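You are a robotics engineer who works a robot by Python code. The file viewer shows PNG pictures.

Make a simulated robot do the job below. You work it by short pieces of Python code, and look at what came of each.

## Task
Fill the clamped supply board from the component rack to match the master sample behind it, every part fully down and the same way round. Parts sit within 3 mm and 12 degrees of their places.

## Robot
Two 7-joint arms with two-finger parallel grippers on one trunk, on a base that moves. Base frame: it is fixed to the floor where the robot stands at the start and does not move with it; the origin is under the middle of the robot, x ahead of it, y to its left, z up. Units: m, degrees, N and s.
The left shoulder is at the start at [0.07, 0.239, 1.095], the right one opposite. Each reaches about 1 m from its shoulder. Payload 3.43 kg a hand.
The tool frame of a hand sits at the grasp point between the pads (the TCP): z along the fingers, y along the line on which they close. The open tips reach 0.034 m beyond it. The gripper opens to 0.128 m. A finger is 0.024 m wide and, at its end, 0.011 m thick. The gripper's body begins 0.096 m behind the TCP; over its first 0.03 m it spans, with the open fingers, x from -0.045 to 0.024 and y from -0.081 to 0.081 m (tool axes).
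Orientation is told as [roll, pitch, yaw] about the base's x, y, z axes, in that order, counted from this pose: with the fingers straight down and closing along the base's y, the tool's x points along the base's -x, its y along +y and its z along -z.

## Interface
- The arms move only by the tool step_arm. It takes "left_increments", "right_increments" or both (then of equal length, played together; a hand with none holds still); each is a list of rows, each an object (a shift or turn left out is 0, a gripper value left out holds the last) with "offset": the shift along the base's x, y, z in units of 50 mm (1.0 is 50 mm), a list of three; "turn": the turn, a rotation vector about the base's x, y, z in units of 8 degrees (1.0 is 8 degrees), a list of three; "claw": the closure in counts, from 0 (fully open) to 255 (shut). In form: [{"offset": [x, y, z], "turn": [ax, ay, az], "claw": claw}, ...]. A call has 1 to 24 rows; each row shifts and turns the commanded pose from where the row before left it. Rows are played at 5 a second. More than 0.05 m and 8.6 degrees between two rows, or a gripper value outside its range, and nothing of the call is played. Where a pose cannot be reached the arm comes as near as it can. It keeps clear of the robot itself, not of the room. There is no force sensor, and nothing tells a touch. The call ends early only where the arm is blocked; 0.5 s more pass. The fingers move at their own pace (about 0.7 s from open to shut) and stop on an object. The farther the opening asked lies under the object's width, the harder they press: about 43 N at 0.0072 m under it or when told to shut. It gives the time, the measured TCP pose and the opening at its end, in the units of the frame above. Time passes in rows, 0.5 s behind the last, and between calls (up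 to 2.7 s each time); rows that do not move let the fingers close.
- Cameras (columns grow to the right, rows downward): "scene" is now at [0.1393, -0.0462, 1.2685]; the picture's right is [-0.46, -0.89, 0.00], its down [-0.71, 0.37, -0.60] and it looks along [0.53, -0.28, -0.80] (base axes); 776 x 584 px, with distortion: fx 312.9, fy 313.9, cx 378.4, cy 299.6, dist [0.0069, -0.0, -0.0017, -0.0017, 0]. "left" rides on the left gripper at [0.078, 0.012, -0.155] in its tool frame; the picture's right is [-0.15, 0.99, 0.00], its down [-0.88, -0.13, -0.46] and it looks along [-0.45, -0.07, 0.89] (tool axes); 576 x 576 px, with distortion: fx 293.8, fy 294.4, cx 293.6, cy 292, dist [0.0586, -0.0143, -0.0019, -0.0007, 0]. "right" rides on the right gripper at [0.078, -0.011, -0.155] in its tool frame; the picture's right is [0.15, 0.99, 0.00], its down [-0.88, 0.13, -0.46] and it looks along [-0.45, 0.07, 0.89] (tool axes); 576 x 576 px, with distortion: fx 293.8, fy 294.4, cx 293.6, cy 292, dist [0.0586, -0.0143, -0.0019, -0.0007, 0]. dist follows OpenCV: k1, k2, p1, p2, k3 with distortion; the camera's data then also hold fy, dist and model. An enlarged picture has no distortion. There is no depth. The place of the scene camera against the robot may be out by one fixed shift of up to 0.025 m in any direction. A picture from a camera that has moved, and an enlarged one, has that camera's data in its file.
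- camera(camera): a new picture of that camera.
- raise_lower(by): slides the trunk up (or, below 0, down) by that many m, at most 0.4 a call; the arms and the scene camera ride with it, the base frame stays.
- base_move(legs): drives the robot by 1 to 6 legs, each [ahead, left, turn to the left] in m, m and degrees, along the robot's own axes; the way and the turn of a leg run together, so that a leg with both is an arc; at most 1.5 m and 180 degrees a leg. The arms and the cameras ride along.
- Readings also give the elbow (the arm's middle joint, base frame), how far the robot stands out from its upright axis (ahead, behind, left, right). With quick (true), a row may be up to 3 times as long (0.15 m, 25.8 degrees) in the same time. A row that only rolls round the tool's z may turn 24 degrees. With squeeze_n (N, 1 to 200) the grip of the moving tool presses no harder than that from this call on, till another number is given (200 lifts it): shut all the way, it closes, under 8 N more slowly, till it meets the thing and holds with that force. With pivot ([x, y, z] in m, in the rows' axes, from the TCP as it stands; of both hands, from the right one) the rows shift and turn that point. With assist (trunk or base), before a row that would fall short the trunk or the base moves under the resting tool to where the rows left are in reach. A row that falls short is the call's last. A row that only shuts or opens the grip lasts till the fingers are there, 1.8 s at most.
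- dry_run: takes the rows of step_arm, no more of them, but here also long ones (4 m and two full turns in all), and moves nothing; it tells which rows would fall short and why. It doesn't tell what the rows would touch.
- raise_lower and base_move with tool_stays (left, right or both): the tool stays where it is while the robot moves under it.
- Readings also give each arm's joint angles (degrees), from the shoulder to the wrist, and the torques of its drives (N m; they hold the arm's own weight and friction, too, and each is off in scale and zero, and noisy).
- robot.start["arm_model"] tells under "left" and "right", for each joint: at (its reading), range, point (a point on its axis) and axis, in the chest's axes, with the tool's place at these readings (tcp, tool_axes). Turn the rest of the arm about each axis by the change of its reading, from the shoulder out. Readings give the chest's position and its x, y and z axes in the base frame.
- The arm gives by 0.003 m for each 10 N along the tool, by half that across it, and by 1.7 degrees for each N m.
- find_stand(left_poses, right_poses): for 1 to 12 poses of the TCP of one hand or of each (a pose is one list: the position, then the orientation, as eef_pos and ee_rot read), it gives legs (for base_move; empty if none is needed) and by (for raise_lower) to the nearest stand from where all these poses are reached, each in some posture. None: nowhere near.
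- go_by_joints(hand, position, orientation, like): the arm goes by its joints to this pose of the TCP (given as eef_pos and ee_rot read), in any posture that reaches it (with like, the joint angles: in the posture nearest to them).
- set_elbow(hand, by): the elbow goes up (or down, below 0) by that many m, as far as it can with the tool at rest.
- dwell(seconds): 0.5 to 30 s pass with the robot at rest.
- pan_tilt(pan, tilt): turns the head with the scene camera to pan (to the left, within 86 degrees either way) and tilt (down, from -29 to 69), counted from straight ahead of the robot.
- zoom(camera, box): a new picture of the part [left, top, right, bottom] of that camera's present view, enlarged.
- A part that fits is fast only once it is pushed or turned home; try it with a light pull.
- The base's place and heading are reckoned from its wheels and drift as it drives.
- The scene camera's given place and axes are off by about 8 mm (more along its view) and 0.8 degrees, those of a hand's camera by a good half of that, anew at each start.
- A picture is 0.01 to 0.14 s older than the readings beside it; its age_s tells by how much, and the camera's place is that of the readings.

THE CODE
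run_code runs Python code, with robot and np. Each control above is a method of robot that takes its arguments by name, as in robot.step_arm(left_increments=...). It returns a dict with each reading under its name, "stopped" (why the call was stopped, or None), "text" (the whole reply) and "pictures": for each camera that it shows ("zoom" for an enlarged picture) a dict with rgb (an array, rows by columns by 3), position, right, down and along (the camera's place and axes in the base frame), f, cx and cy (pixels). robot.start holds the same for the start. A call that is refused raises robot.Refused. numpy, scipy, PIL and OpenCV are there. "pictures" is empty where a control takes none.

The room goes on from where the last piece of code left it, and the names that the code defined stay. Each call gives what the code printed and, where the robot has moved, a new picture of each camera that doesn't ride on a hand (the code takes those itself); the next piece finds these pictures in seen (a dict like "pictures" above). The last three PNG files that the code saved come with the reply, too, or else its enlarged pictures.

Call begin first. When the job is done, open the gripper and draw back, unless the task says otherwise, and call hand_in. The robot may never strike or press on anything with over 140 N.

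Request:
begin()

```text
The code runs in /workdir/runs/start0.
clock: 0.0
left_eef_pos: [0.595, 0.0078, 1.0349]
left_ee_rot: [0.1, 0.0, 0.0]
left_opening: 0.1282
left_joint angles: [101.1, 14.5, -78.3, 88.6, -79.5, 104.5, -103.5]
left_joint torques: [28.32, 0.39, 11.22, -2.75, -0.31, 0.16, 0.34]
left_elbow: [0.4846, 0.3192, 1.1813]
right_eef_pos: [0.4212, -0.4164, 1.1219]
right_ee_rot: [0.0, 0.1, 0.0]
right_opening: 0.128
right_joint angles: [-3.2, 128.3, 19.0, 115.5, 130.3, -85.1, 31.5]
right_joint torques: [7.81, 15.06, 6.65, -4.86, -0.11, -0.24, -0.1]
right_elbow: [0.1148, -0.567, 1.3671]
trunk travel left (down, up): [-0.575, 0.365]
robot x, y, heading: [0.0016, -0.0005, 0.1]
stands out: [0.642, 0.299, 0.387, 0.659]
chest position: [0.005, -0.0019, 1.0939]
chest axes: [[1.0, 0.0, -0.0035], [0.0, 1.0, 0.0015], [0.0035, -0.0015, 1.0]]
head pan, tilt: [-27.6, 52.8]
at 0 s; pictures: scene
```

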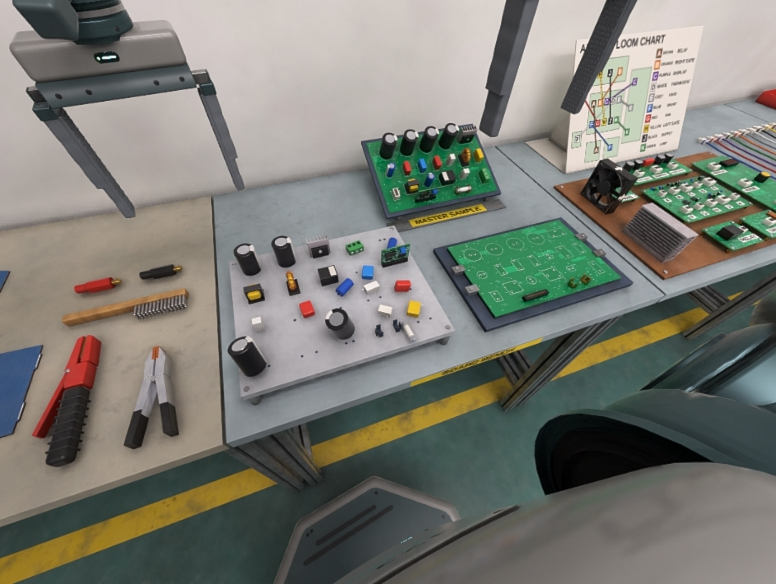

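```python
print(robot.start.keys())
print(robot.start['arm_model'])
p=robot.start['pictures']['scene']
print({k:v for k,v in p.items() if k!='rgb'})
from PIL import Image
for n,b in [('m',[350,110,520,240]),('b',[420,200,640,350]),('r',[215,215,465,410])]:
    z=robot.zoom(camera='scene',box=b)
    print(z['text'])
    Image.fromarray(z['pictures']['zoom']['rgb']).save(n+'.png')
```

```text
dict_keys(['stopped', 'text', 'clock', 'left_eef_pos', 'left_ee_rot', 'left_opening', 'left_joint angles', 'left_joint torques', 'left_elbow', 'right_eef_pos', 'right_ee_rot', 'right_opening', 'right_joint angles', 'right_joint torques', 'right_elbow', 'trunk travel left (down, up)', 'robot x, y, heading', 'stands out', 'chest position', 'chest axes', 'head pan, tilt', 'pictures', 'arm_model'])
{'left': {'at': [101.05, 14.55, -78.3, 88.58, -79.45, 104.46, -103.52], 'range': [[-66.0, 170.0], [-23.0, 147.0], [-147.0, 147.0], [2.0, 144.0], [-164.0, 164.0], [-115.0, 115.0], [-172.0, 172.0]], 'point': [[0.0662, 0.1649, 0.0004], [0.0662, 0.241, 0.0002], [0.1882, 0.2733, 0.0245], [0.4795, 0.3178, 0.0891], [0.5345, 0.2255, 0.1223], [0.5861, 0.0101, 0.1802], [0.5864, 0.01, 0.1252]], 'axis': [[0.0, -1.0, 0.0015], [-0.1951, 0.0014, 0.9808], [-0.9493, -0.2515, -0.1885], [0.241, -0.1977, -0.9502], [-0.2252, 0.9409, -0.2529], [0.9722, 0.2341, 0.0053], [-0.0059, 0.0019, 1.0]], 'slides': [False, False, False, False, False, False, False], 'tcp': [0.5875, 0.0096, -0.0558], 'tool_axes': [[-1.0, -0.0003, -0.0059], [-0.0002, 1.0, -0.0019], [0.0059, -0.0019, -1.0]]}, 'right': {'at': [-3.19, 128.3, 19.01, 115.52, 130.29, -85.08, 31.46], 'range': [[-66.0, 170.0], [-23.0, 147.0], [-147.0, 147.0], [2.0, 144.0], [-164.0, 164.0], [-115.0, 115.0], [-172.0, 172.0]], 'point': [[0.0662, -0.1617, 0.0008], [0.0662, -0.2378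, 0.0009], [0.0703, -0.3386, 0.0806], [0.1113, -0.5671, 0.2733], [0.2173, -0.5313, 0.2857], [0.4119, -0.4122, 0.267], [0.4122, -0.4123, 0.212]], 'axis': [[0.0, -1.0, 0.0015], [-0.9986, 0.0001, 0.0522], [0.0324, -0.7839, 0.6201], [-0.2865, 0.5871, 0.7571], [0.8501, 0.5202, -0.0817], [0.5223, -0.8528, 0.0048], [0.0061, -0.0019, -1.0]], 'slides': [False, False, False, False, False, False, False], 'tcp': [0.4133, -0.4127, 0.031], 'tool_axes': [[-1.0, -0.0004, -0.0061], [-0.0004, 1.0, -0.0019], [0.0061, -0.0019, -1.0]]}}
{'position': array([ 0.1393, -0.0462,  1.2685]), 'right': array([-4.635e-01, -8.861e-01,  3.000e-04]), 'down': array([-0.7081,  0.3702, -0.6012]), 'along': array([ 0.5326, -0.2789, -0.7991]), 'f': 312.9, 'cx': 378.4, 'cy': 299.6, 'fy': 313.9, 'dist': array([ 0.0069, -0.    , -0.0017, -0.0017,  0.    ]), 'model': 'radial', 'age_s': 0.016}
4.53 times; it has an f, cx and cy of its own
3.53 times; it has an f, cx and cy of its own
3.00 times; it has an f, cx and cy of its own
at 0 s; pictures: m.png, b.png, r.png
```

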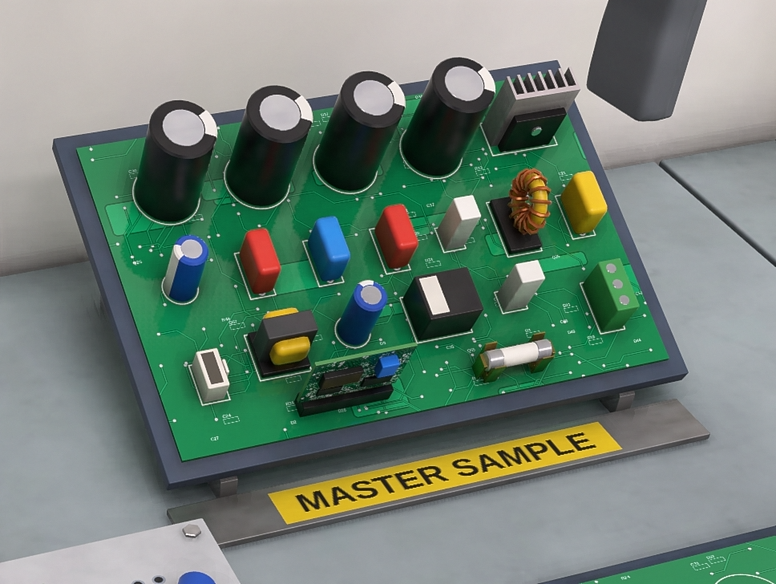

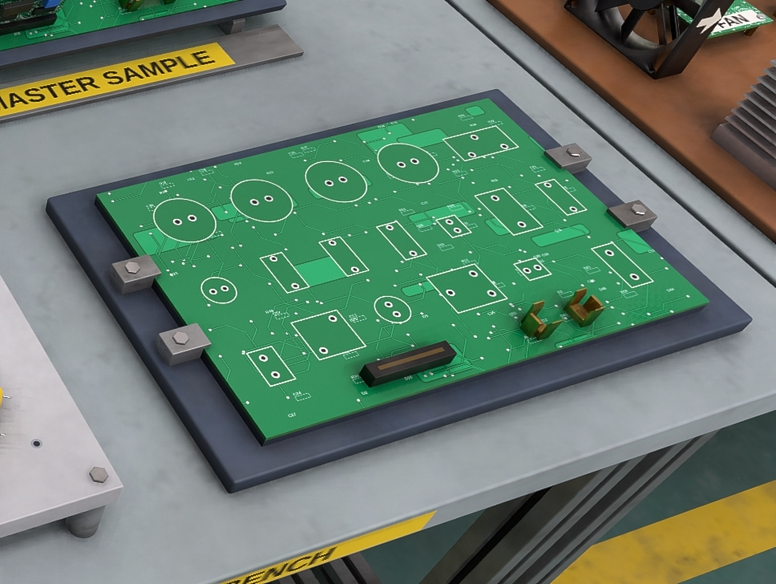

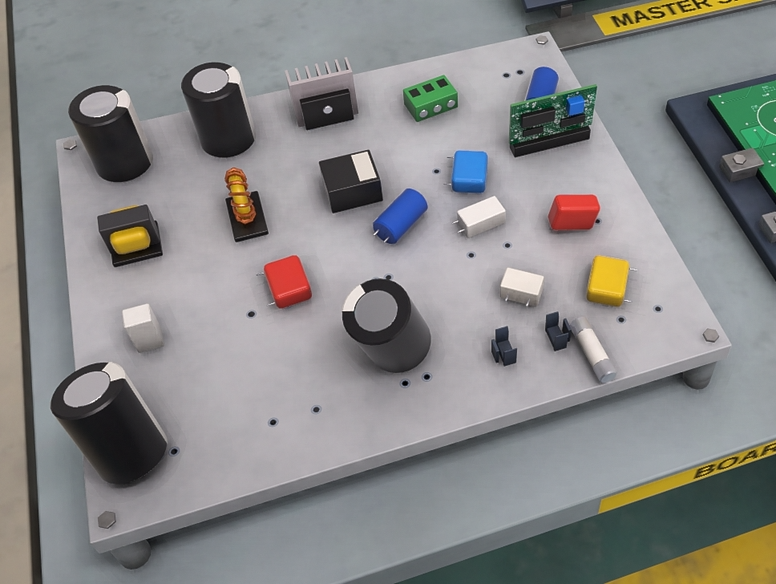

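```python
import time, os
import cv2
for c in ['left','right']:
    r=robot.camera(camera=c)
    print(r['text'])
    p=r['pictures'][c]
    print({k:v for k,v in p.items() if k!='rgb'})
    Image.fromarray(p['rgb']).save(c+'.png')
print(os.getcwd())
```

```text
taken
{'position': array([0.5167, 0.0168, 1.1892]), 'right': array([1.471e-01, 9.892e-01, 7.000e-04]), 'down': array([ 0.8806, -0.1313,  0.4553]), 'along': array([ 0.4506, -0.0663, -0.8903]), 'f': 293.8, 'cx': 293.6, 'cy': 292.0, 'fy': 294.4, 'dist': array([ 0.0586, -0.0143, -0.0019, -0.0007,  0.    ]), 'model': 'radial', 'age_s': 0.036}
taken
{'position': array([ 0.3435, -0.4272,  1.2769]), 'right': array([-0.1465,  0.9892,  0.    ]), 'down': array([0.8798, 0.1303, 0.4573]), 'along': array([ 0.4523,  0.0671, -0.8894]), 'f': 293.8, 'cx': 293.6, 'cy': 292.0, 'fy': 294.4, 'dist': array([ 0.0586, -0.0143, -0.0019, -0.0007,  0.    ]), 'model': 'radial', 'age_s': 0.047}
/workdir/runs/start0
at 0 s; pictures: left.png, right.png
```

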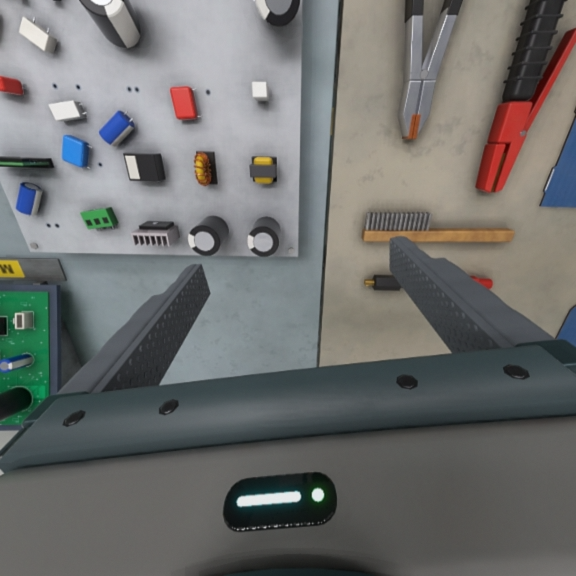

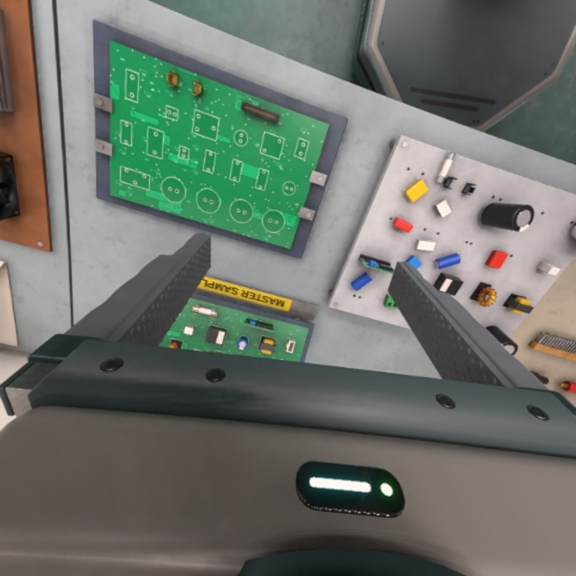

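```python
lib = r'''
import numpy as np, cv2, time, pickle
from PIL import Image, ImageDraw
from scipy.spatial.transform import Rotation as Rot
from scipy.optimize import least_squares
np.set_printoptions(precision=4, suppress=True, linewidth=150)
R0=np.diag([-1.,1.,-1.])
def rpy2R(r): return Rot.from_euler('xyz',r,degrees=True).as_matrix()@R0
def R2rpy(R): return Rot.from_matrix(R@R0.T).as_euler('xyz',degrees=True)
def camK(p):
    K=np.array([[p['f'],0,p['cx']],[0,p.get('fy',p['f']),p['cy']],[0,0,1.]])
    d=np.array(p['dist'],float) if p.get('dist') is not None else np.zeros(5)
    return K,d
def camR(p):
    M=np.array([p['right'],p['down'],p['along']],float).T
    u,s,vt=np.linalg.svd(M); return u@vt
def ray(p,uv):
    K,d=camK(p)
    n=cv2.undistortPoints(np.array(uv,float).reshape(-1,1,2),K,d).reshape(-1,2)
    v=np.c_[n,np.ones(len(n))]@camR(p).T
    v/=np.linalg.norm(v,axis=1)[:,None]
    return v[0] if np.ndim(uv)==1 else v
def proj(p,X):
    K,d=camK(p)
    Xc=(np.array(X,float).reshape(-1,3)-np.array(p['position']))@camR(p)
    uv,_=cv2.projectPoints(Xc.reshape(-1,1,3),np.zeros(3),np.zeros(3),K,d)
    uv=uv.reshape(-1,2)
    return uv[0] if np.ndim(X)==1 else uv
def onz(p,uv,z):
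    v=ray(p,uv); o=np.array(p['position'])
    if v.ndim==1: return o+v*(z-o[2])/v[2]
    return o+v*((z-o[2])/v[:,2])[:,None]
def tri(obs):
    A=np.zeros((3,3));b=np.zeros(3)
    for p,uv in obs:
        v=ray(p,uv);M=np.eye(3)-np.outer(v,v);A+=M;b+=M@np.array(p['position'])
    X=np.linalg.solve(A,b)
    return X,[float(np.round(np.linalg.norm(proj(p,X)-np.array(uv)),1)) for p,uv in obs]
def save(p,name):
    Image.fromarray(p['rgb'] if isinstance(p,dict) else p).save(name if name.endswith('.png') else name+'.png')
'''
open('lib.py','w').write(lib); exec(lib)
S=robot.start['pictures']['scene']
L=robot.camera(camera='left')['pictures']['left']; Rr=robot.camera(camera='right')['pictures']['right']
zr=robot.zoom(camera='scene',box=[215,215,465,410])['pictures']['zoom']
zb=robot.zoom(camera='scene',box=[420,200,640,350])['pictures']['zoom']
print({k:v for k,v in zr.items() if k!='rgb'})
print(tri([(L,(35,245)),(Rr,(334,303)),(zr,(542,40))]))
print(tri([(Rr,(406,144)),(zr,(710,335))]))
print(tri([(Rr,(318,177)),(zb,(181,338))]))
print(tri([(Rr,(102,102)),(zb,(639,208))]))
print(tri([(Rr,(110,40)),(zb,(708,301))]))
print(tri([(Rr,(291,249)),(zb,(96,195))]))
```

```text
{'position': array([ 0.1393, -0.0462,  1.2685]), 'right': array([-0.4635, -0.8861,  0.0003]), 'down': array([-0.7081,  0.3702, -0.6012]), 'along': array([ 0.5326, -0.2789, -0.7991]), 'f': 939.1, 'cx': 501.8, 'cy': 252.6, 'age_s': 0.016}
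(array([ 0.5886, -0.3175,  0.8237]), [1.9, 1.9, 4.6])
(array([ 0.3297, -0.276 ,  0.8267]), [0.3, 0.6])
(array([ 0.3905, -0.3821,  0.7995]), [1.7, 4.5])
(array([ 0.3437, -0.6826,  0.8035]), [0.6, 1.1])
(array([ 0.2773, -0.6657,  0.7959]), [1.7, 3.0])
(array([ 0.5077, -0.4071,  0.7968]), [0.5, 1.3])
at 0 s; pictures: 009_zoom.png, 010_zoom.png
```

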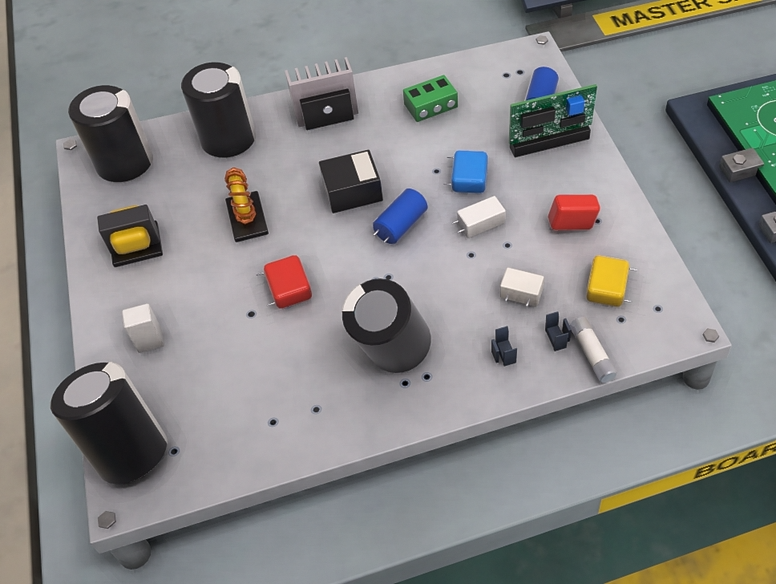

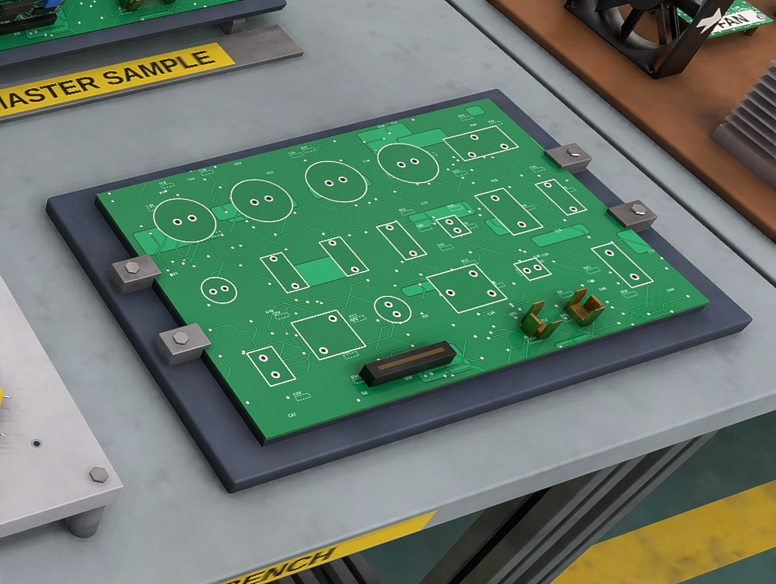

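```python
lib2 = r'''
ST={}
def upd(r):
    for k,v in r.items():
        if k not in ('pictures','text'): ST[k]=v
    return r
def pose(h): return np.array(ST[h+'_eef_pos'],float), rpy2R(ST[h+'_ee_rot'])
def mkrows(p0,Ra,p1,Rb,step=0.04,astep=7.5,claw=None,nmin=1):
    dp=np.array(p1)-np.array(p0); rv=Rot.from_matrix(Rb@Ra.T).as_rotvec(degrees=True)
    n=int(max(nmin,np.ceil(np.linalg.norm(dp)/step),np.ceil(np.linalg.norm(rv)/astep)))
    rows=[]
    for i in range(n):
        r={'offset':[float(x) for x in dp/n/0.05],'turn':[float(x) for x in rv/n/8]}
        if claw is not None: r['claw']=claw
        rows.append(r)
    return rows
def play(h,rows,**kw):
    r=None
    for i in range(0,len(rows),24):
        r=upd(robot.step_arm(**{h+'_increments':rows[i:i+24]},**kw))
        if r['stopped']: print('STOPPED',r['stopped']); break
    return r
def pic(c):
    r=upd(robot.camera(camera=c)); p=r['pictures'][c]
    if c!='scene': p['tcp'],p['R']=pose(c)
    p['cam']=c
    return p
def zoom(c,box):
    r=robot.zoom(camera=c,box=[float(b) for b in box]); p=r['pictures']['zoom']
    if c!='scene': p['tcp'],p['R']=pose(c)
    p['cam']=c
    return p
'''
open('lib2.py','w').write(lib2); exec(lib2)
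upd(robot.start)
p,R=pose('right')
rows=mkrows(p,R,[0.42,-0.54,0.97],rpy2R([0,0,-9]))
print(robot.dry_run(right_increments=rows)['text'])
r=play('right',rows); print(r['text']); print(r['pictures'].keys())
P=pic('right'); save(P,'a')
z=zoom('right',[192,96,384,288]); print({k:v for k,v in z.items() if k!='rgb'}, z['rgb'].shape); save(z,'b')
```

```text
every row is in reach
clock: 2.4
left_eef_pos: [0.5949, 0.008, 1.0351]
left_ee_rot: [0.1, 0.0, 0.0]
left_opening: 0.1282
left_joint angles: [101.1, 14.6, -78.3, 88.5, -79.4, 104.5, -103.6]
left_joint torques: [28.36, 1.25, 11.28, -2.67, -0.39, 0.13, 0.32]
left_elbow: [0.4846, 0.3192, 1.1813]
right_eef_pos: [0.4183, -0.5376, 0.9718]
right_ee_rot: [0.1, -0.2, -8.8]
right_opening: 0.128
right_joint angles: [3.4, 111.0, -3.0, 115.6, 109.2, -81.2, 31.9]
right_joint torques: [8.11, 20.78, 8.71, -2.41, 0.0, -0.2, -0.13]
right_elbow: [0.0937, -0.6392, 1.249]
right joints allow a turn about the tool's z of: [170.0, -200.0]
trunk travel left (down, up): [-0.575, 0.365]
robot x, y, heading: [0.0016, -0.0005, 0.1]
stands out: [0.642, 0.299, 0.387, 0.724]
chest position: [0.0048, -0.0023, 1.0939]
chest axes: [[1.0, 0.0, -0.0033], [0.0, 1.0, 0.0018], [0.0033, -0.0018, 1.0]]
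head pan, tilt: [-27.6, 52.8]
dict_keys([])
{'position': array([ 0.3403, -0.539 ,  1.1276]), 'right': array([0.0081, 1.    , 0.0027]), 'down': array([ 0.889 , -0.0084,  0.4579]), 'along': array([ 0.4579, -0.0014, -0.889 ]), 'f': 886.9, 'cx': 304.2, 'cy': 581.6, 'age_s': 0.025, 'tcp': array([ 0.4183, -0.5376,  0.9718]), 'R': array([[-0.9882,  0.153 ,  0.0037],
       [ 0.153 ,  0.9882,  0.0012],
       [-0.0035,  0.0017, -1.    ]]), 'cam': 'right'} (576, 576, 3)
at 2 s; pictures: scene, a.png, b.png
```

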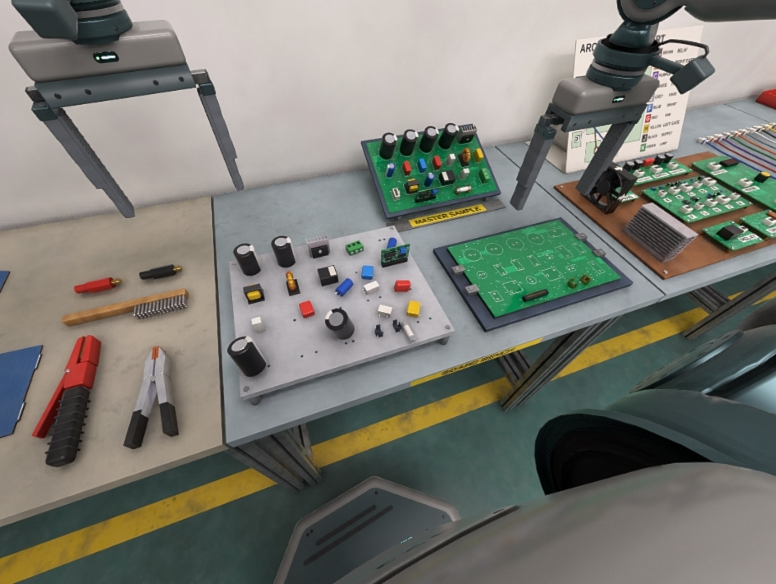

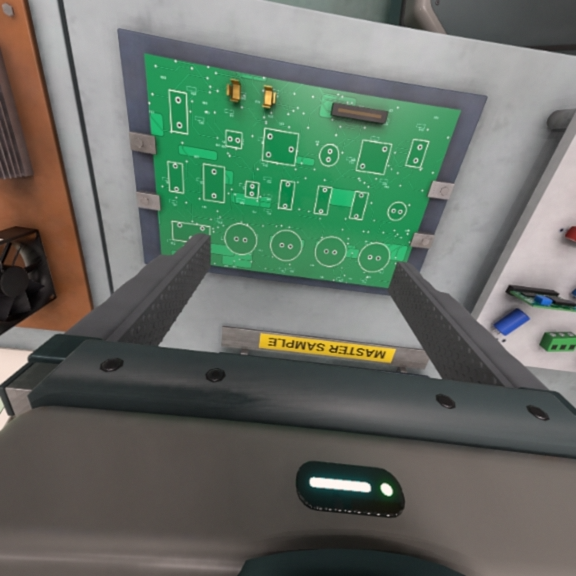

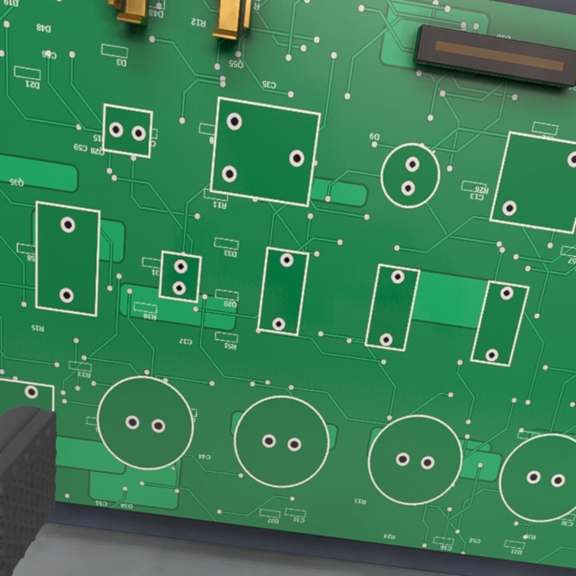

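```python
lib3 = r'''
def mosaic(c,box,k=3):
    """hi-res undistorted picture of box, k times"""
    W,H=(776,584) if c=='scene' else (576,576)
    tw,th=W/k,H/k
    l,t,r,b=box
    nx=int(np.ceil((r-l-tw)/(tw*0.9)-1e-6))+1 if r-l>tw else 1
    ny=int(np.ceil((b-t-th)/(th*0.9)-1e-6))+1 if b-t>th else 1
    xs=np.linspace(l,r-tw,nx) if nx>1 else [np.clip((l+r-tw)/2,0,W-tw)]
    ys=np.linspace(t,b-th,ny) if ny>1 else [np.clip((t+b-th)/2,0,H-th)]
    tiles=[zoom(c,[x,y,x+tw,y+th]) for y in ys for x in xs]
    if len(tiles)==1: return tiles[0]
    f=float(np.mean([q['f'] for q in tiles]))
    ext=np.array([[(-q['cx'])/q['f'],(-q['cy'])/q['f'],(q['rgb'].shape[1]-1-q['cx'])/q['f'],(q['rgb'].shape[0]-1-q['cy'])/q['f']] for q in tiles])
    x0,y0,x1,y1=ext[:,0].min(),ext[:,1].min(),ext[:,2].max(),ext[:,3].max()
    w,h=int((x1-x0)*f),int((y1-y0)*f); cx,cy=-x0*f,-y0*f
    acc=np.zeros((h,w,3),np.float32); ws=np.zeros((h,w),np.float32)
    for q in tiles:
        s=f/q['f']; M=np.array([[s,0,cx-s*q['cx']],[0,s,cy-s*q['cy']]])
        hh,ww=q['rgb'].shape[:2]
        wt=np.minimum.outer(np.minimum(np.arange(hh)+1,hh-np.arange(hh)),np.minimum(np.arange(ww)+1,ww-np.arange(ww))).astype(np.float32)
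        a=cv2.warpAffine(q['rgb'].astype(np.float32),M,(w,h),flags=cv2.INTER_CUBIC,borderMode=cv2.BORDER_REPLICATE); m=cv2.warpAffine(wt,M,(w,h))**2
        acc+=a*m[...,None]; ws+=m
    out=dict(tiles[0]); out.update(rgb=np.clip(acc/np.maximum(ws,1e-6)[...,None],0,255).astype(np.uint8),f=f,cx=cx,cy=cy)
    return out
'''
open('lib3.py','w').write(lib3); exec(lib3)
r=upd(robot.dwell(seconds=1)); print(r['right_eef_pos'],r['right_ee_rot'])
r=upd(robot.dwell(seconds=1)); print(r['right_eef_pos'],r['right_ee_rot'])
t=time.time()
M=mosaic('right',[110,30,490,300],3); print(time.time()-t, M['rgb'].shape, ST['clock']); save(M,'a')
```

```text
[0.4185, -0.5377, 0.9718] [0.1, -0.1, -8.8]
[0.4185, -0.5377, 0.9718] [0.1, -0.1, -8.8]
7.084416627883911 (807, 1134, 3) 4.3
at 4 s; pictures: scene, a.png
```

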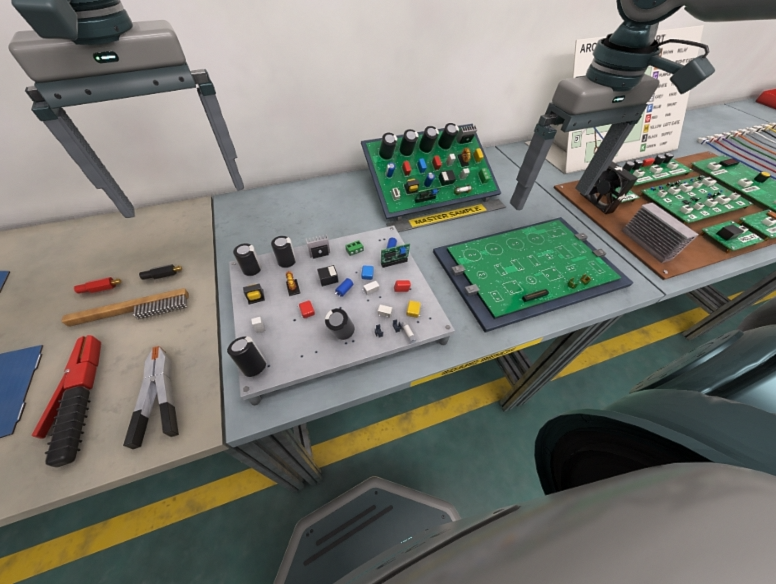

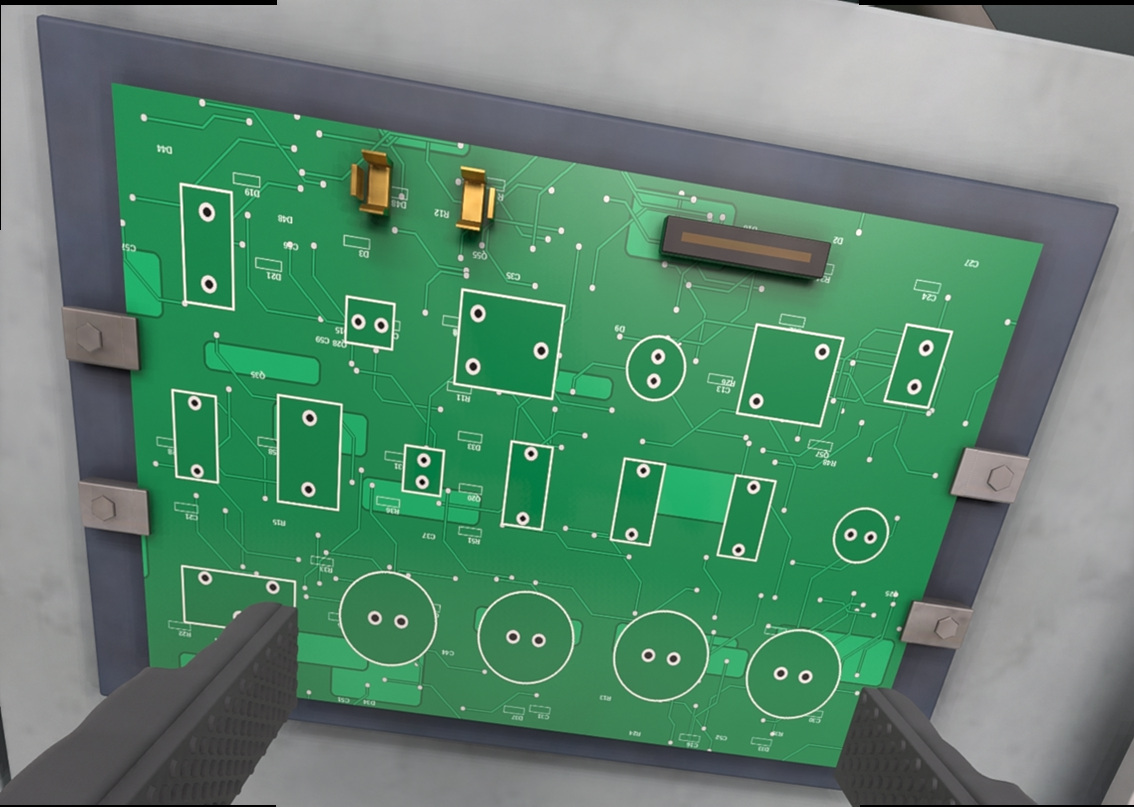

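```python
lib4 = r'''
def goto(h,p1,R1=None,step=0.04,astep=7.5,claw=None,tol=0.0004,it=2,verbose=False,**kw):
    p,R=pose(h)
    if R1 is None: R1=R
    p1=np.array(p1,float)
    r=play(h,mkrows(p,R,p1,R1,step,astep,claw),**kw)
    if r['stopped']: return r
    for i in range(it):
        p,R=pose(h); e=p1-p; a=Rot.from_matrix(R1@R.T).magnitude()*57.3
        if verbose: print('  err mm',e*1000,'deg',round(a,2))
        if np.linalg.norm(e)<tol and a<0.25: break
        if np.linalg.norm(e)>0.02 or a>5: print('FAR OFF',e,a); break
        r=play(h,mkrows(p,R,p1,R1))
        if r['stopped']: return r
    p,R=pose(h); e=p1-p
    if verbose or np.linalg.norm(e)>0.0015: print('goto',h,'err mm',e*1000,'deg',round(Rot.from_matrix(R1@R.T).magnitude()*57.3,2))
    return r
def refine_hole(p,uv,rad):
    g=p['rgb'].astype(np.float32); H,W=g.shape[:2]
    u,v=uv
    gg=g[...,0]
    n=int(rad*4)+6
    if not(n<u<W-n and n<v<H-n): return None
    x0,y0=int(round(u))-n,int(round(v))-n
    sub=gg[y0:y0+2*n+1,x0:x0+2*n+1]
    thr=(np.percentile(sub,99)+np.median(sub))/2
    m=(sub<thr).astype(np.uint8)
    nl,lab,st,cen=cv2.connectedComponentsWithStats(m,connectivity=4)
    best=None
    for i in range(1,nl):
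        x,y,w,h,a=st[i]
        if x==0 or y==0 or x+w>=2*n+1 or y+h>=2*n+1: continue
        if not(0.35*np.pi*rad**2<a<2.5*np.pi*rad**2): continue
        mm=cv2.dilate((lab==i).astype(np.uint8),np.ones((3,3),np.uint8))
        wgt=np.clip(thr*1.2-sub,0,None)*mm
        yy,xx=np.mgrid[:2*n+1,:2*n+1]
        c=np.array([(wgt*xx).sum(),(wgt*yy).sum()])/wgt.sum()+[x0,y0]
        d=np.linalg.norm(c-[u,v])
        if best is None or d<best[0]: best=(d,c)
    return None if best is None else best[1]
'''
open('lib4.py','w').write(lib4); exec(lib4)
H0={'term':[(207,212),(209,284)],'whB':[(358,321),(381,325)],'relay':[(478,313),(473,366),(541,351)],'bc2':[(658,356),(654,381)],
'trafo':[(822,351),(756,401)],'conn':[(926,348),(914,386)],'yel':[(194,403),(197,471)],'tor':[(310,418),(308,489)],'whA':[(424,460),(422,482)],
'redR':[(531,454),(523,518)],'blu':[(643,470),(631,534)],'redL':[(753,487),(738,550)],'bc1':[(850,534),(870,537)],'hs':[(205,578),(272,587),(237,615)],
'C4':[(375,618),(401,621)],'C3':[(513,636),(539,640)],'C2':[(648,655),(674,659)],'C1':[(781,673),(805,677)]}
names=[(k,i) for k in H0 for i in range(len(H0[k]))]
uv0=np.array([H0[k][i] for k,i in names],float)
for n,u in zip(names,uv0):
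    c=refine_hole(M,u,4); print(n,u,c)
views=[M]
C=np.array([0.39,-0.54,0.797])
def lookpose(C,rpy,d,off=0.0):
    R=rpy2R(rpy)
    # camera at [0.078,-0.011,-0.155]; aim so that C is above the finger tips in the picture
    dirv=np.array([-0.12,0.03,1.0]); dirv/=np.linalg.norm(dirv)
    return C-R@(np.array([0.078,-0.011,-0.155])+dirv*d),R
for rpy,d in [([0,0,35],0.33),([0,0,75],0.30),([0,0,-60],0.33),([0,0,-100],0.30),([0,-20,-9],0.33),([0,20,-9],0.36),([22,0,-9],0.33),([-22,0,-9],0.33),([0,0,-14],0.26)]:
    p,R=lookpose(C,rpy,d); print(rpy,p)
```

```text
('term', 0) [207. 212.] [206.6135 211.6983]
('term', 1) [209. 284.] [208.6688 283.8387]
('whB', 0) [358. 321.] [357.711  321.2857]
('whB', 1) [381. 325.] [380.5999 324.9011]
('relay', 0) [478. 313.] [477.8285 313.0232]
('relay', 1) [473. 366.] [472.783  366.1196]
('relay', 2) [541. 351.] [540.8856 350.3126]
('bc2', 0) [658. 356.] [657.6533 356.2863]
('bc2', 1) [654. 381.] [653.3027 380.5437]
('trafo', 0) [822. 351.] [822.0135 351.3168]
('trafo', 1) [756. 401.] [756.0929 400.8276]
('conn', 0) [926. 348.] [925.7217 347.6105]
('conn', 1) [914. 386.] [913.885  386.4057]
('yel', 0) [194. 403.] [194.2214 402.5505]
('yel', 1) [197. 471.] [196.685  470.6177]
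('tor', 0) [310. 418.] [309.3945 417.5493]
('tor', 1) [308. 489.] [308.0666 489.041 ]
('whA', 0) [424. 460.] [423.4069 459.7503]
('whA', 1) [422. 482.] [421.7326 481.6936]
('redR', 0) [531. 454.] [530.5402 453.2425]
('redR', 1) [523. 518.] [522.3428 518.1055]
('blu', 0) [643. 470.] [642.8405 470.201 ]
('blu', 1) [631. 534.] [631.1267 533.961 ]
('redL', 0) [753. 487.] [752.9739 486.6826]
('redL', 1) [738. 550.] [737.8815 549.4896]
('bc1', 0) [850. 534.] [850.1866 534.1178]
('bc1', 1) [870. 537.] [870.0243 537.0631]
('hs', 0) [205. 578.] [204.7285 577.461 ]
('hs', 1) [272. 587.] [272.5247 586.831 ]
('hs', 2) [237. 615.] None
('C4', 0) [375. 618.] [374.668  617.6132]
('C4', 1) [401. 621.] [400.7017 621.0903]
('C3', 0) [513. 636.] [512.566  636.4429]
('C3', 1) [539. 640.] [538.3048 639.9633]
('C2', 0) [648. 655.] [647.9048 654.9375]
('C2', 1) [674. 659.] [672.9424 658.3348]
('C1', 0) [781. 673.] [780.3082 673.0087]
('C1', 1) [805. 677.] [805.0724 676.3624]
[0, 0, 35] [ 0.421  -0.5168  0.9695]
[0, 0, 75] [ 0.3989 -0.4986  0.9397]
[0, 0, -60] [ 0.4104 -0.5729  0.9695]
[0, 0, -100] [ 0.3847 -0.582   0.9397]
[0, -20, -9] [ 0.3678 -0.5353  0.9723]
[0, 20, -9] [ 0.491  -0.5557  0.9751]
[22, 0, -9] [ 0.4183 -0.6088  0.9574]
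[-22, 0, -9] [ 0.4385 -0.4812  0.9565]
[0, 0, -14] [ 0.4364 -0.5482  0.9   ]
at 4 s; pictures: none, as the robot has not moved
```

```python
X0=onz(M,uv0,0.797)
def bbox_of(c,X,m=15):
    p=pic(c); uv=proj(p,X); W,H=(776,584) if c=='scene' else (576,576)
    return [max(0,uv[:,0].min()-m),max(0,uv[:,1].min()-m),min(W,uv[:,0].max()+m),min(H,uv[:,1].max()+m)]
for rpy,d in [([0,0,35],0.33),([0,0,75],0.30),([0,-20,-9],0.33),([22,0,-9],0.33),([0,20,-9],0.36),([-22,0,-9],0.33),([0,0,-60],0.33),([0,0,-100],0.30),([0,0,-14],0.27)]:
    p,R=lookpose(C,rpy,d)
    r=goto('right',p,R,verbose=True,it=1)
    upd(robot.dwell(seconds=0.5))
    b=bbox_of('right',X0); b[3]=min(b[3],340)
    views.append(mosaic('right',b,2.4))
    print(rpy,ST['right_joint angles'],ST['chest position'])
save(views[1],'a');save(views[5],'b');save(views[-1],'c')
```

```text
err mm [0.5269 1.4595 3.1041] deg 0.25
goto right err mm [-1.1731 -1.1405 -1.6959] deg 0.44
[0, 0, 35] [-1.7, 108.4, 5.4, 118.0, 107.5, -84.3, -6.4] [0.005, -0.0023, 1.0939]
  err mm [0.4433 1.0671 0.231 ] deg 0.6
goto right err mm [ 0.1433 -0.2329  0.931 ] deg 0.2
[0, 0, 75] [3.0, 100.9, 2.8, 124.4, 102.2, -88.4, -40.8] [0.0038, -0.0019, 1.0937]
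  err mm [ 0.1282 -0.4988 -1.5632] deg 0.38
goto right err mm [-0.0718  1.1012  0.7368] deg 0.35
[0, -20, -9] [36.3, 120.9, -38.2, 134.0, 97.3, -58.3, 36.1] [0.0036, -0.0005, 1.0946]
  err mm [ 1.1845  0.1964 -0.3169] deg 0.55
goto right err mm [-1.9155 -1.3036  1.5831] deg 0.37
[22, 0, -9] [27.3, 101.2, -26.1, 95.5, 121.3, -86.8, 9.2] [0.0037, -0.0026, 1.0955]
  err mm [ 1.2771  1.892  -2.4357] deg 0.38
goto right err mm [-0.6229 -2.208   2.1643] deg 0.28
[0, 20, -9] [112.3, 69.7, -105.0, 87.3, 106.5, -114.3, 28.4] [0.0057, -0.0021, 1.0979]
  err mm [-0.0976  1.2476 -0.3971] deg 0.17
goto right err mm [ 1.1024 -0.0524  0.7029] deg 0.17
[-22, 0, -9] [114.4, 72.7, -104.6, 125.7, 89.6, -111.9, 58.9] [0.0054, -0.0018, 1.0979]
  err mm [-0.0328 -0.8273 -1.0959] deg 0.22
goto right err mm [-2.4328  1.0727  0.4041] deg 0.3
[0, 0, -60] [115.4, 90.1, -97.2, 112.3, 97.0, -106.9, 83.1] [0.0042, -0.002, 1.0975]
  err mm [ 1.1961 -1.5892 -1.169 ] deg 0.54
goto right err mm [1.1961 1.8108 0.731 ] deg 0.44
[0, 0, -100] [111.5, 94.8, -95.8, 115.4, 95.2, -105.0, 121.2] [0.0039, -0.0024, 1.0925]
  err mm [-1.1003 -1.5176  0.0579] deg 0.42
goto right err mm [-0.4003 -0.8176 -0.8421] deg 0.36
[0, 0, -14] [102.6, 87.8, -93.9, 114.2, 93.8, -97.6, 40.9] [0.0041, -0.0023, 1.0925]
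at 32 s; pictures: scene, a.png, b.png, c.png
```

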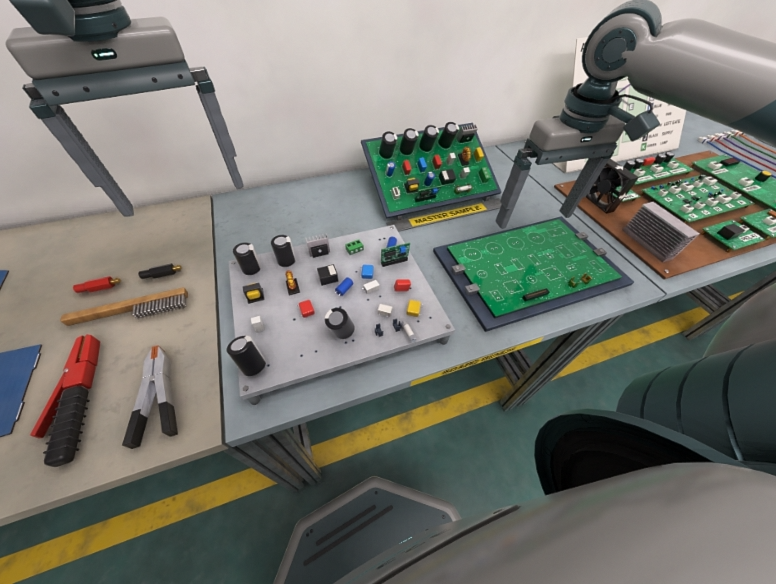

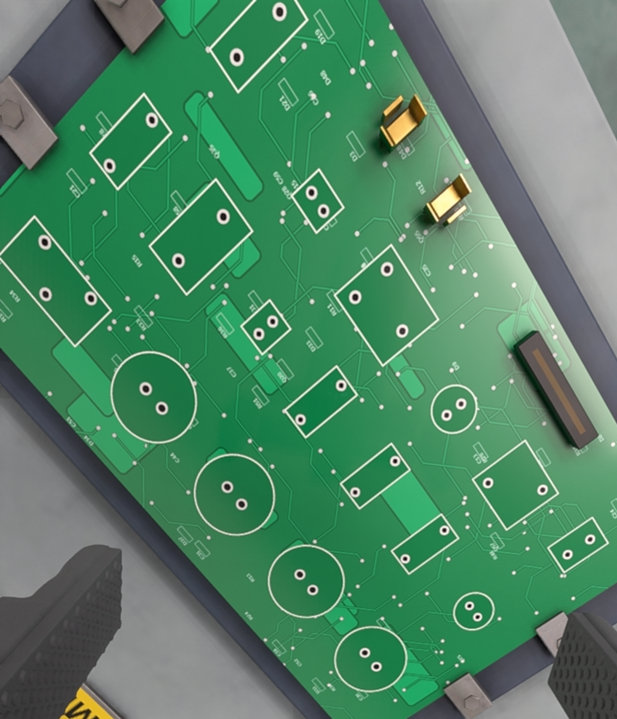

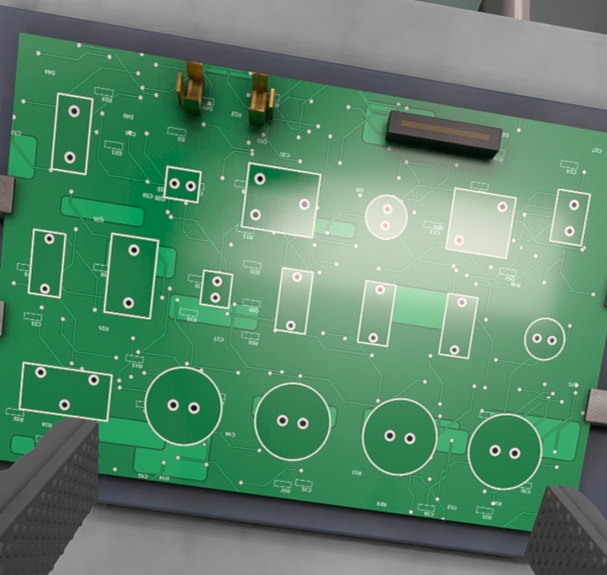

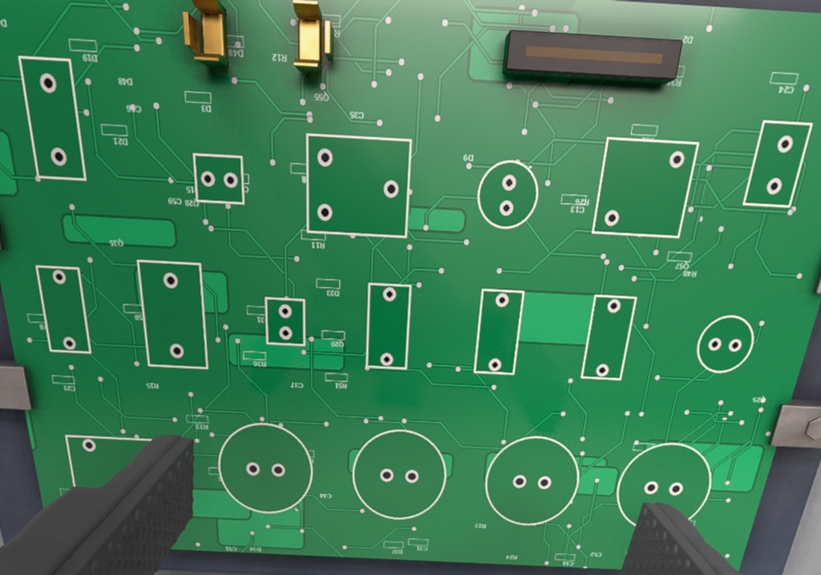

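```python
lib5 = r'''
def blobs(p,rmin=1.8,rmax=12):
    """dark holes inside a light ring"""
    g=p['rgb'].astype(np.float32).min(axis=2)
    gm=p['rgb'].astype(np.float32).mean(axis=2)
    out=[]
    for thr in (100,130,160,190):
        m=(g<thr).astype(np.uint8)
        nl,lab,st,cen=cv2.connectedComponentsWithStats(m,connectivity=4)
        for i in range(1,nl):
            x,y,w,h,a=st[i]
            if not(np.pi*rmin**2<a<np.pi*rmax**2) or a<0.55*w*h or max(w,h)>2.3*min(w,h): continue
            if x<3 or y<3 or x+w>g.shape[1]-3 or y+h>g.shape[0]-3: continue
            sub=g[y-2:y+h+2,x-2:x+w+2]; mm=cv2.dilate((lab[y-2:y+h+2,x-2:x+w+2]==i).astype(np.uint8),np.ones((3,3),np.uint8))
            ring=np.percentile(sub,85); con=ring-sub.min()
            if con<70: continue
            wgt=np.clip((ring+sub.min())/2+0.15*con-sub,0,None)*mm
            yy,xx=np.mgrid[:sub.shape[0],:sub.shape[1]]
            c=np.array([(wgt*xx).sum(),(wgt*yy).sum()])/wgt.sum()+[x-2,y-2]
            if all(np.linalg.norm(c-o)>3 for o in out): out.append(c)
    return np.array(out).reshape(-1,2)
def match(p,X,B=None,maxs=40,tol=4):
    if B is None: B=blobs(p)
    uv=proj(p,X)
    D=(B[None]-uv[:,None]).reshape(-1,2); D=D[np.linalg.norm(D,axis=1)<maxs]
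    if len(D)==0: return np.zeros(0,int),np.zeros((0,2))
    cnt=[(np.linalg.norm(D-d,axis=1)<tol).sum() for d in D]
    d=D[int(np.argmax(cnt))]; pr=uv+d
    for k in range(3):
        dd=np.linalg.norm(B[None]-pr[:,None],axis=2); j=dd.argmin(1); ok=dd.min(1)<(tol*1.5 if k==0 else tol)
        if ok.sum()>=6:
            A=np.linalg.lstsq(np.c_[uv[ok],np.ones(ok.sum())],B[j[ok]],rcond=None)[0]; pr=np.c_[uv,np.ones(len(uv))]@A
    return np.where(ok)[0],B[j[ok]]
'''
open('lib5.py','w').write(lib5); exec(lib5)
obs=[]
for v in views:
    idx,uv=match(v,X0); obs.append((idx,uv)); print(len(idx),np.mean(uv-proj(v,X0[idx]),axis=0))
# nominal mount
for v in views[:3]:
    print(v['R'].T@(np.array(v['position'])-v['tcp']), (v['R'].T@camR(v)).T.ravel())
```

```text
37 [-0.2448 -0.1545]
38 [  5.5488 -14.4306]
35 [ 16.0551 -24.5457]
38 [ 1.8888 -1.6603]
37 [ 4.537  -1.8189]
33 [ 4.0135 -3.226 ]
38 [-2.6054 -2.8493]
38 [7.0772 9.0621]
38 [21.164  14.0088]
36 [ 3.5968 -1.8084]
[ 0.0765 -0.013  -0.156 ] [ 0.1449  0.9894 -0.0014 -0.8808  0.1283 -0.4557 -0.4507  0.0673  0.8901]
[ 0.0785 -0.0111 -0.1559] [ 0.1506  0.9886 -0.0004 -0.8795  0.1338 -0.4567 -0.4514  0.0691  0.8896]
[ 0.0788 -0.0107 -0.1566] [ 0.1445  0.9895 -0.0006 -0.8808  0.1284 -0.4558 -0.4509  0.0664  0.8901]
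at 32 s; pictures: none, as the robot has not moved
```

```python
def pr_(f,cx,cy,o,Rc,X):
    Xc=(X-o)@Rc; return np.c_[f*Xc[:,0]/Xc[:,2]+cx,f*Xc[:,1]/Xc[:,2]+cy]
def BA(views,obs,X0,mode):
    nV=len(views); nP=len(X0)
    base=[]
    for v in views:
        if mode=='tcp': base.append((v['tcp'],v['R']))
        else: base.append((np.array(v['position']),camR(v)))
    if mode=='tcp':
        t0=np.array([0.078,-0.011,-0.156]); Rm=views[2]['R'].T@camR(views[2])
    else: t0=np.zeros(3); Rm=np.eye(3)
    def un(x):
        t=t0+x[:3]; Rc=Rm@Rot.from_rotvec(x[3:6]).as_matrix()
        P=x[12:12+2*nP].reshape(-1,2); X=np.c_[P,x[6]+x[7]*(P[:,0]-0.39)+x[8]*(P[:,1]+0.54)]
        dv=x[12+2*nP:].reshape(nV,6); return t,Rc,X,dv
    def res(x):
        t,Rc,X,dv=un(x); out=[]
        for v,(idx,uv),(o,R),d in zip(views,obs,base,dv):
            R2=Rot.from_rotvec(d[3:]).as_matrix()@R
            out.append(((pr_(v['f']*(1+x[9]),v['cx']+x[10]*v['f']/294,v['cy']+x[11]*v['f']/294,o+d[:3]+R2@t,R2@Rc,X[idx])-uv)/0.3).ravel())
            out.append(d[:3]/0.0007); out.append(d[3:]/0.002)
        out.append([x[9]/0.005,x[10]/2,x[11]/2])
        return np.concatenate(out)
    x=np.r_[np.zeros(6),0.797,0,0,0,0,0,X0[:,:2].ravel(),np.zeros(6*nV)]
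    s=least_squares(res,x,loss='soft_l1',x_scale='jac')
    t,Rc,X,dv=un(s.x)
    print(mode,'cost',s.cost,'n',len(s.fun),'t',t,'rot',np.degrees(s.x[3:6]),'plane',s.x[6:9],'intr',s.x[9:12])
    print(np.c_[dv[:,:3]*1000,np.degrees(dv[:,3:])].round(2))
    return t,Rc,X,dv,s
a=BA(views,obs,X0,'tcp'); b=BA(views,obs,X0,'cam')
print((a[2]-b[2]).mean(0))
```

```text
tcp cost 13.253346972897816 n 799 t [ 0.0773 -0.0179 -0.1594] rot [-0.3034 -0.1516 -0.0697] plane [ 0.8001  0.0002 -0.001 ] intr [ 0.0012 -0.134   0.0754]
[[ 0.37 -1.12 -0.92  0.07 -0.04 -0.14]
 [-0.17  0.15 -0.53 -0.01  0.    0.09]
 [-0.35  0.27  0.38 -0.03  0.   -0.06]
 [ 0.23  0.64 -0.13  0.09  0.01  0.06]
 [-0.29 -0.27  0.98 -0.05 -0.02 -0.05]
 [-0.17 -0.14  0.08 -0.04 -0.    0.05]
 [ 0.76  0.04  0.34  0.05 -0.02  0.11]
 [-1.09  0.06  0.4  -0.1   0.03 -0.01]
 [ 0.76  0.33 -0.43  0.05 -0.02 -0.01]
 [-0.08 -0.31 -0.16 -0.03  0.12 -0.01]]
cam cost 10.89191506076671 n 799 t [-0.0067  0.0018 -0.0029] rot [-0.2266 -0.1899  0.082 ] plane [ 0.8004 -0.0013  0.0001] intr [-0.0012 -0.0706 -0.2168]
[[-0.89  0.34 -0.51  0.08  0.   -0.03]
 [ 0.09 -0.3  -0.12 -0.01  0.01 -0.13]
 [ 0.14  0.26  0.18  0.04 -0.03  0.06]
 [-0.22  0.09  0.45 -0.09 -0.1   0.03]
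 [ 0.5   0.23 -0.18  0.04  0.03  0.02]
 [-0.46 -0.67  0.5  -0.04  0.05  0.04]
 [-0.1   0.44 -1.2   0.02  0.03  0.01]
 [ 0.58  0.16  0.09 -0.01 -0.01  0.03]
 [-0.21 -0.1   0.   -0.01 -0.01 -0.03]
 [ 0.44 -0.77  0.28  0.01  0.02 -0.03]]
[ 0.      0.0002 -0.0004]
at 32 s; pictures: none, as the robot has not moved
```

```python
XB=(a[2]+b[2])/2; XB[:,2]=0.8002
HB={k:np.array([XB[names.index((k,i))] for i in range(len(H0[k]))]) for k in H0}
cs=np.array([HB[k].mean(0) for k in ['C4','C3','C2','C1']])
d=cs[-1]-cs[0]; yawB=np.degrees(np.arctan2(d[1],d[0]))-90; print('yaw',yawB)
RB=Rot.from_euler('z',yawB,degrees=True).as_matrix(); OB=np.array([0.39,-0.54,0.8002])
for k in HB:
    q=(HB[k]-OB)@RB*1000
    print(k,q[:,:2].round(1).tolist(),'c',q.mean(0)[:2].round(1),'pitch',np.linalg.norm(q[0]-q[1]).round(2))
MOUNT={'right':(a[0],a[1])}
CAMFIX={'right':(b[0],b[1])}
lib6=r'''
def fixcam(p):
    """calibrated camera pose: mean of the two noisy readings"""
    c=p['cam']
    if c not in MOUNT or p.get('fixed'): return p
    t,Rc=MOUNT[c]; o1=p['tcp']+p['R']@t; R1=p['R']@Rc
    t2,Rc2=CAMFIX[c]; Rg=camR(p); o2=np.array(p['position'])+Rg@t2; R2=Rg@Rc2
    Rm=Rot.from_matrix([R1,R2]).mean().as_matrix()
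    q=dict(p); q.update(position=(o1+o2)/2,right=Rm[:,0],down=Rm[:,1],along=Rm[:,2],fixed=True)
    q['R']=Rm@Rc.T; q['tcp']=q['position']-q['R']@t
    return q
def ortho(p,O,R,xr,yr,s=0.0002):
    """top view on the plane through O (axes R): up = +x, left = +y"""
    xs=np.arange(xr[1],xr[0],-s); ys=np.arange(yr[1],yr[0],-s)
    Y,X=np.meshgrid(ys,xs); Pw=O+np.stack([X,Y,0*X],-1).reshape(-1,3)@R.T
    Xc=(Pw-p['position'])@camR(p)
    if p.get('dist') is not None: uv=proj(p,Pw)
    else: uv=np.c_[p['f']*Xc[:,0]/Xc[:,2]+p['cx'],p['f']*Xc[:,1]/Xc[:,2]+p['cy']]
    uv=uv.reshape(X.shape+(2,)).astype(np.float32)
    return cv2.remap(p['rgb'],uv[...,0],uv[...,1],cv2.INTER_CUBIC)
'''
open('lib6.py','w').write(lib6); exec(lib6)
im=ortho(fixcam(views[0]),OB,RB,(-0.11,0.11),(-0.15,0.15),0.00025); save(im,'a'); print(im.shape)
z=mosaic('scene',[355,115,510,230],6); save(z,'b')
```

```text
yaw -8.80525369553149
term [[-61.4, -121.8], [-41.5, -121.8]] c [ -51.5 -121.8] pitch 19.9
whB [[-37.5, -73.9], [-37.5, -66.4]] c [-37.5 -70.2] pitch 7.47
relay [[-45.5, -35.2], [-29.6, -35.2], [-37.5, -13.3]] c [-37.5 -27.9] pitch 15.92
bc2 [[-41.3, 25.4], [-33.8, 25.4]] c [-37.5  25.4] pitch 7.46
trafo [[-50.5, 79.2], [-32.6, 61.3]] c [-41.5  70.2] pitch 25.34
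conn [[-56.4, 113.0], [-44.5, 113.0]] c [-50.5 113. ] pitch 11.95
yel [[-4.9, -127.8], [17.5, -127.8]] c [   6.3 -127.8] pitch 22.39
tor [[-5.7, -89.0], [18.2, -89.0]] c [  6.3 -89. ] pitch 23.89
whA [[2.5, -49.3], [10.0, -49.3]] c [  6.3 -49.3] pitch 7.46
redR [[-4.9, -12.4], [17.4, -12.4]] c [  6.3 -12.4] pitch 22.39
blu [[-4.9, 27.4], [17.5, 27.4]] c [ 6.3 27.4] pitch 22.39
redL [[-4.9, 67.2], [17.5, 67.2]] c [ 6.3 67.2] pitch 22.39
bc1 [[6.3, 106.3], [6.3, 113.7]] c [  6.3 110. ] pitch 7.47
hs [[55.5, -126.3], [55.5, -101.4], [69.0, -113.9]] c [  60.  -113.9] pitch 24.9
C4 [[62.0, -63.1], [62.0, -53.2]] c [ 62.  -58.2] pitch 9.87
C3 [[62.0, -10.4], [62.0, -0.5]] c [62.  -5.4] pitch 9.96
C2 [[62.0, 42.4], [62.0, 52.2]] c [62.  47.3] pitch 9.88
C1 [[62.0, 95.1], [62.0, 105.0]] c [ 62. 100.] pitch 9.96
(880, 1200, 3)
at 32 s; pictures: a.png, b.png
```

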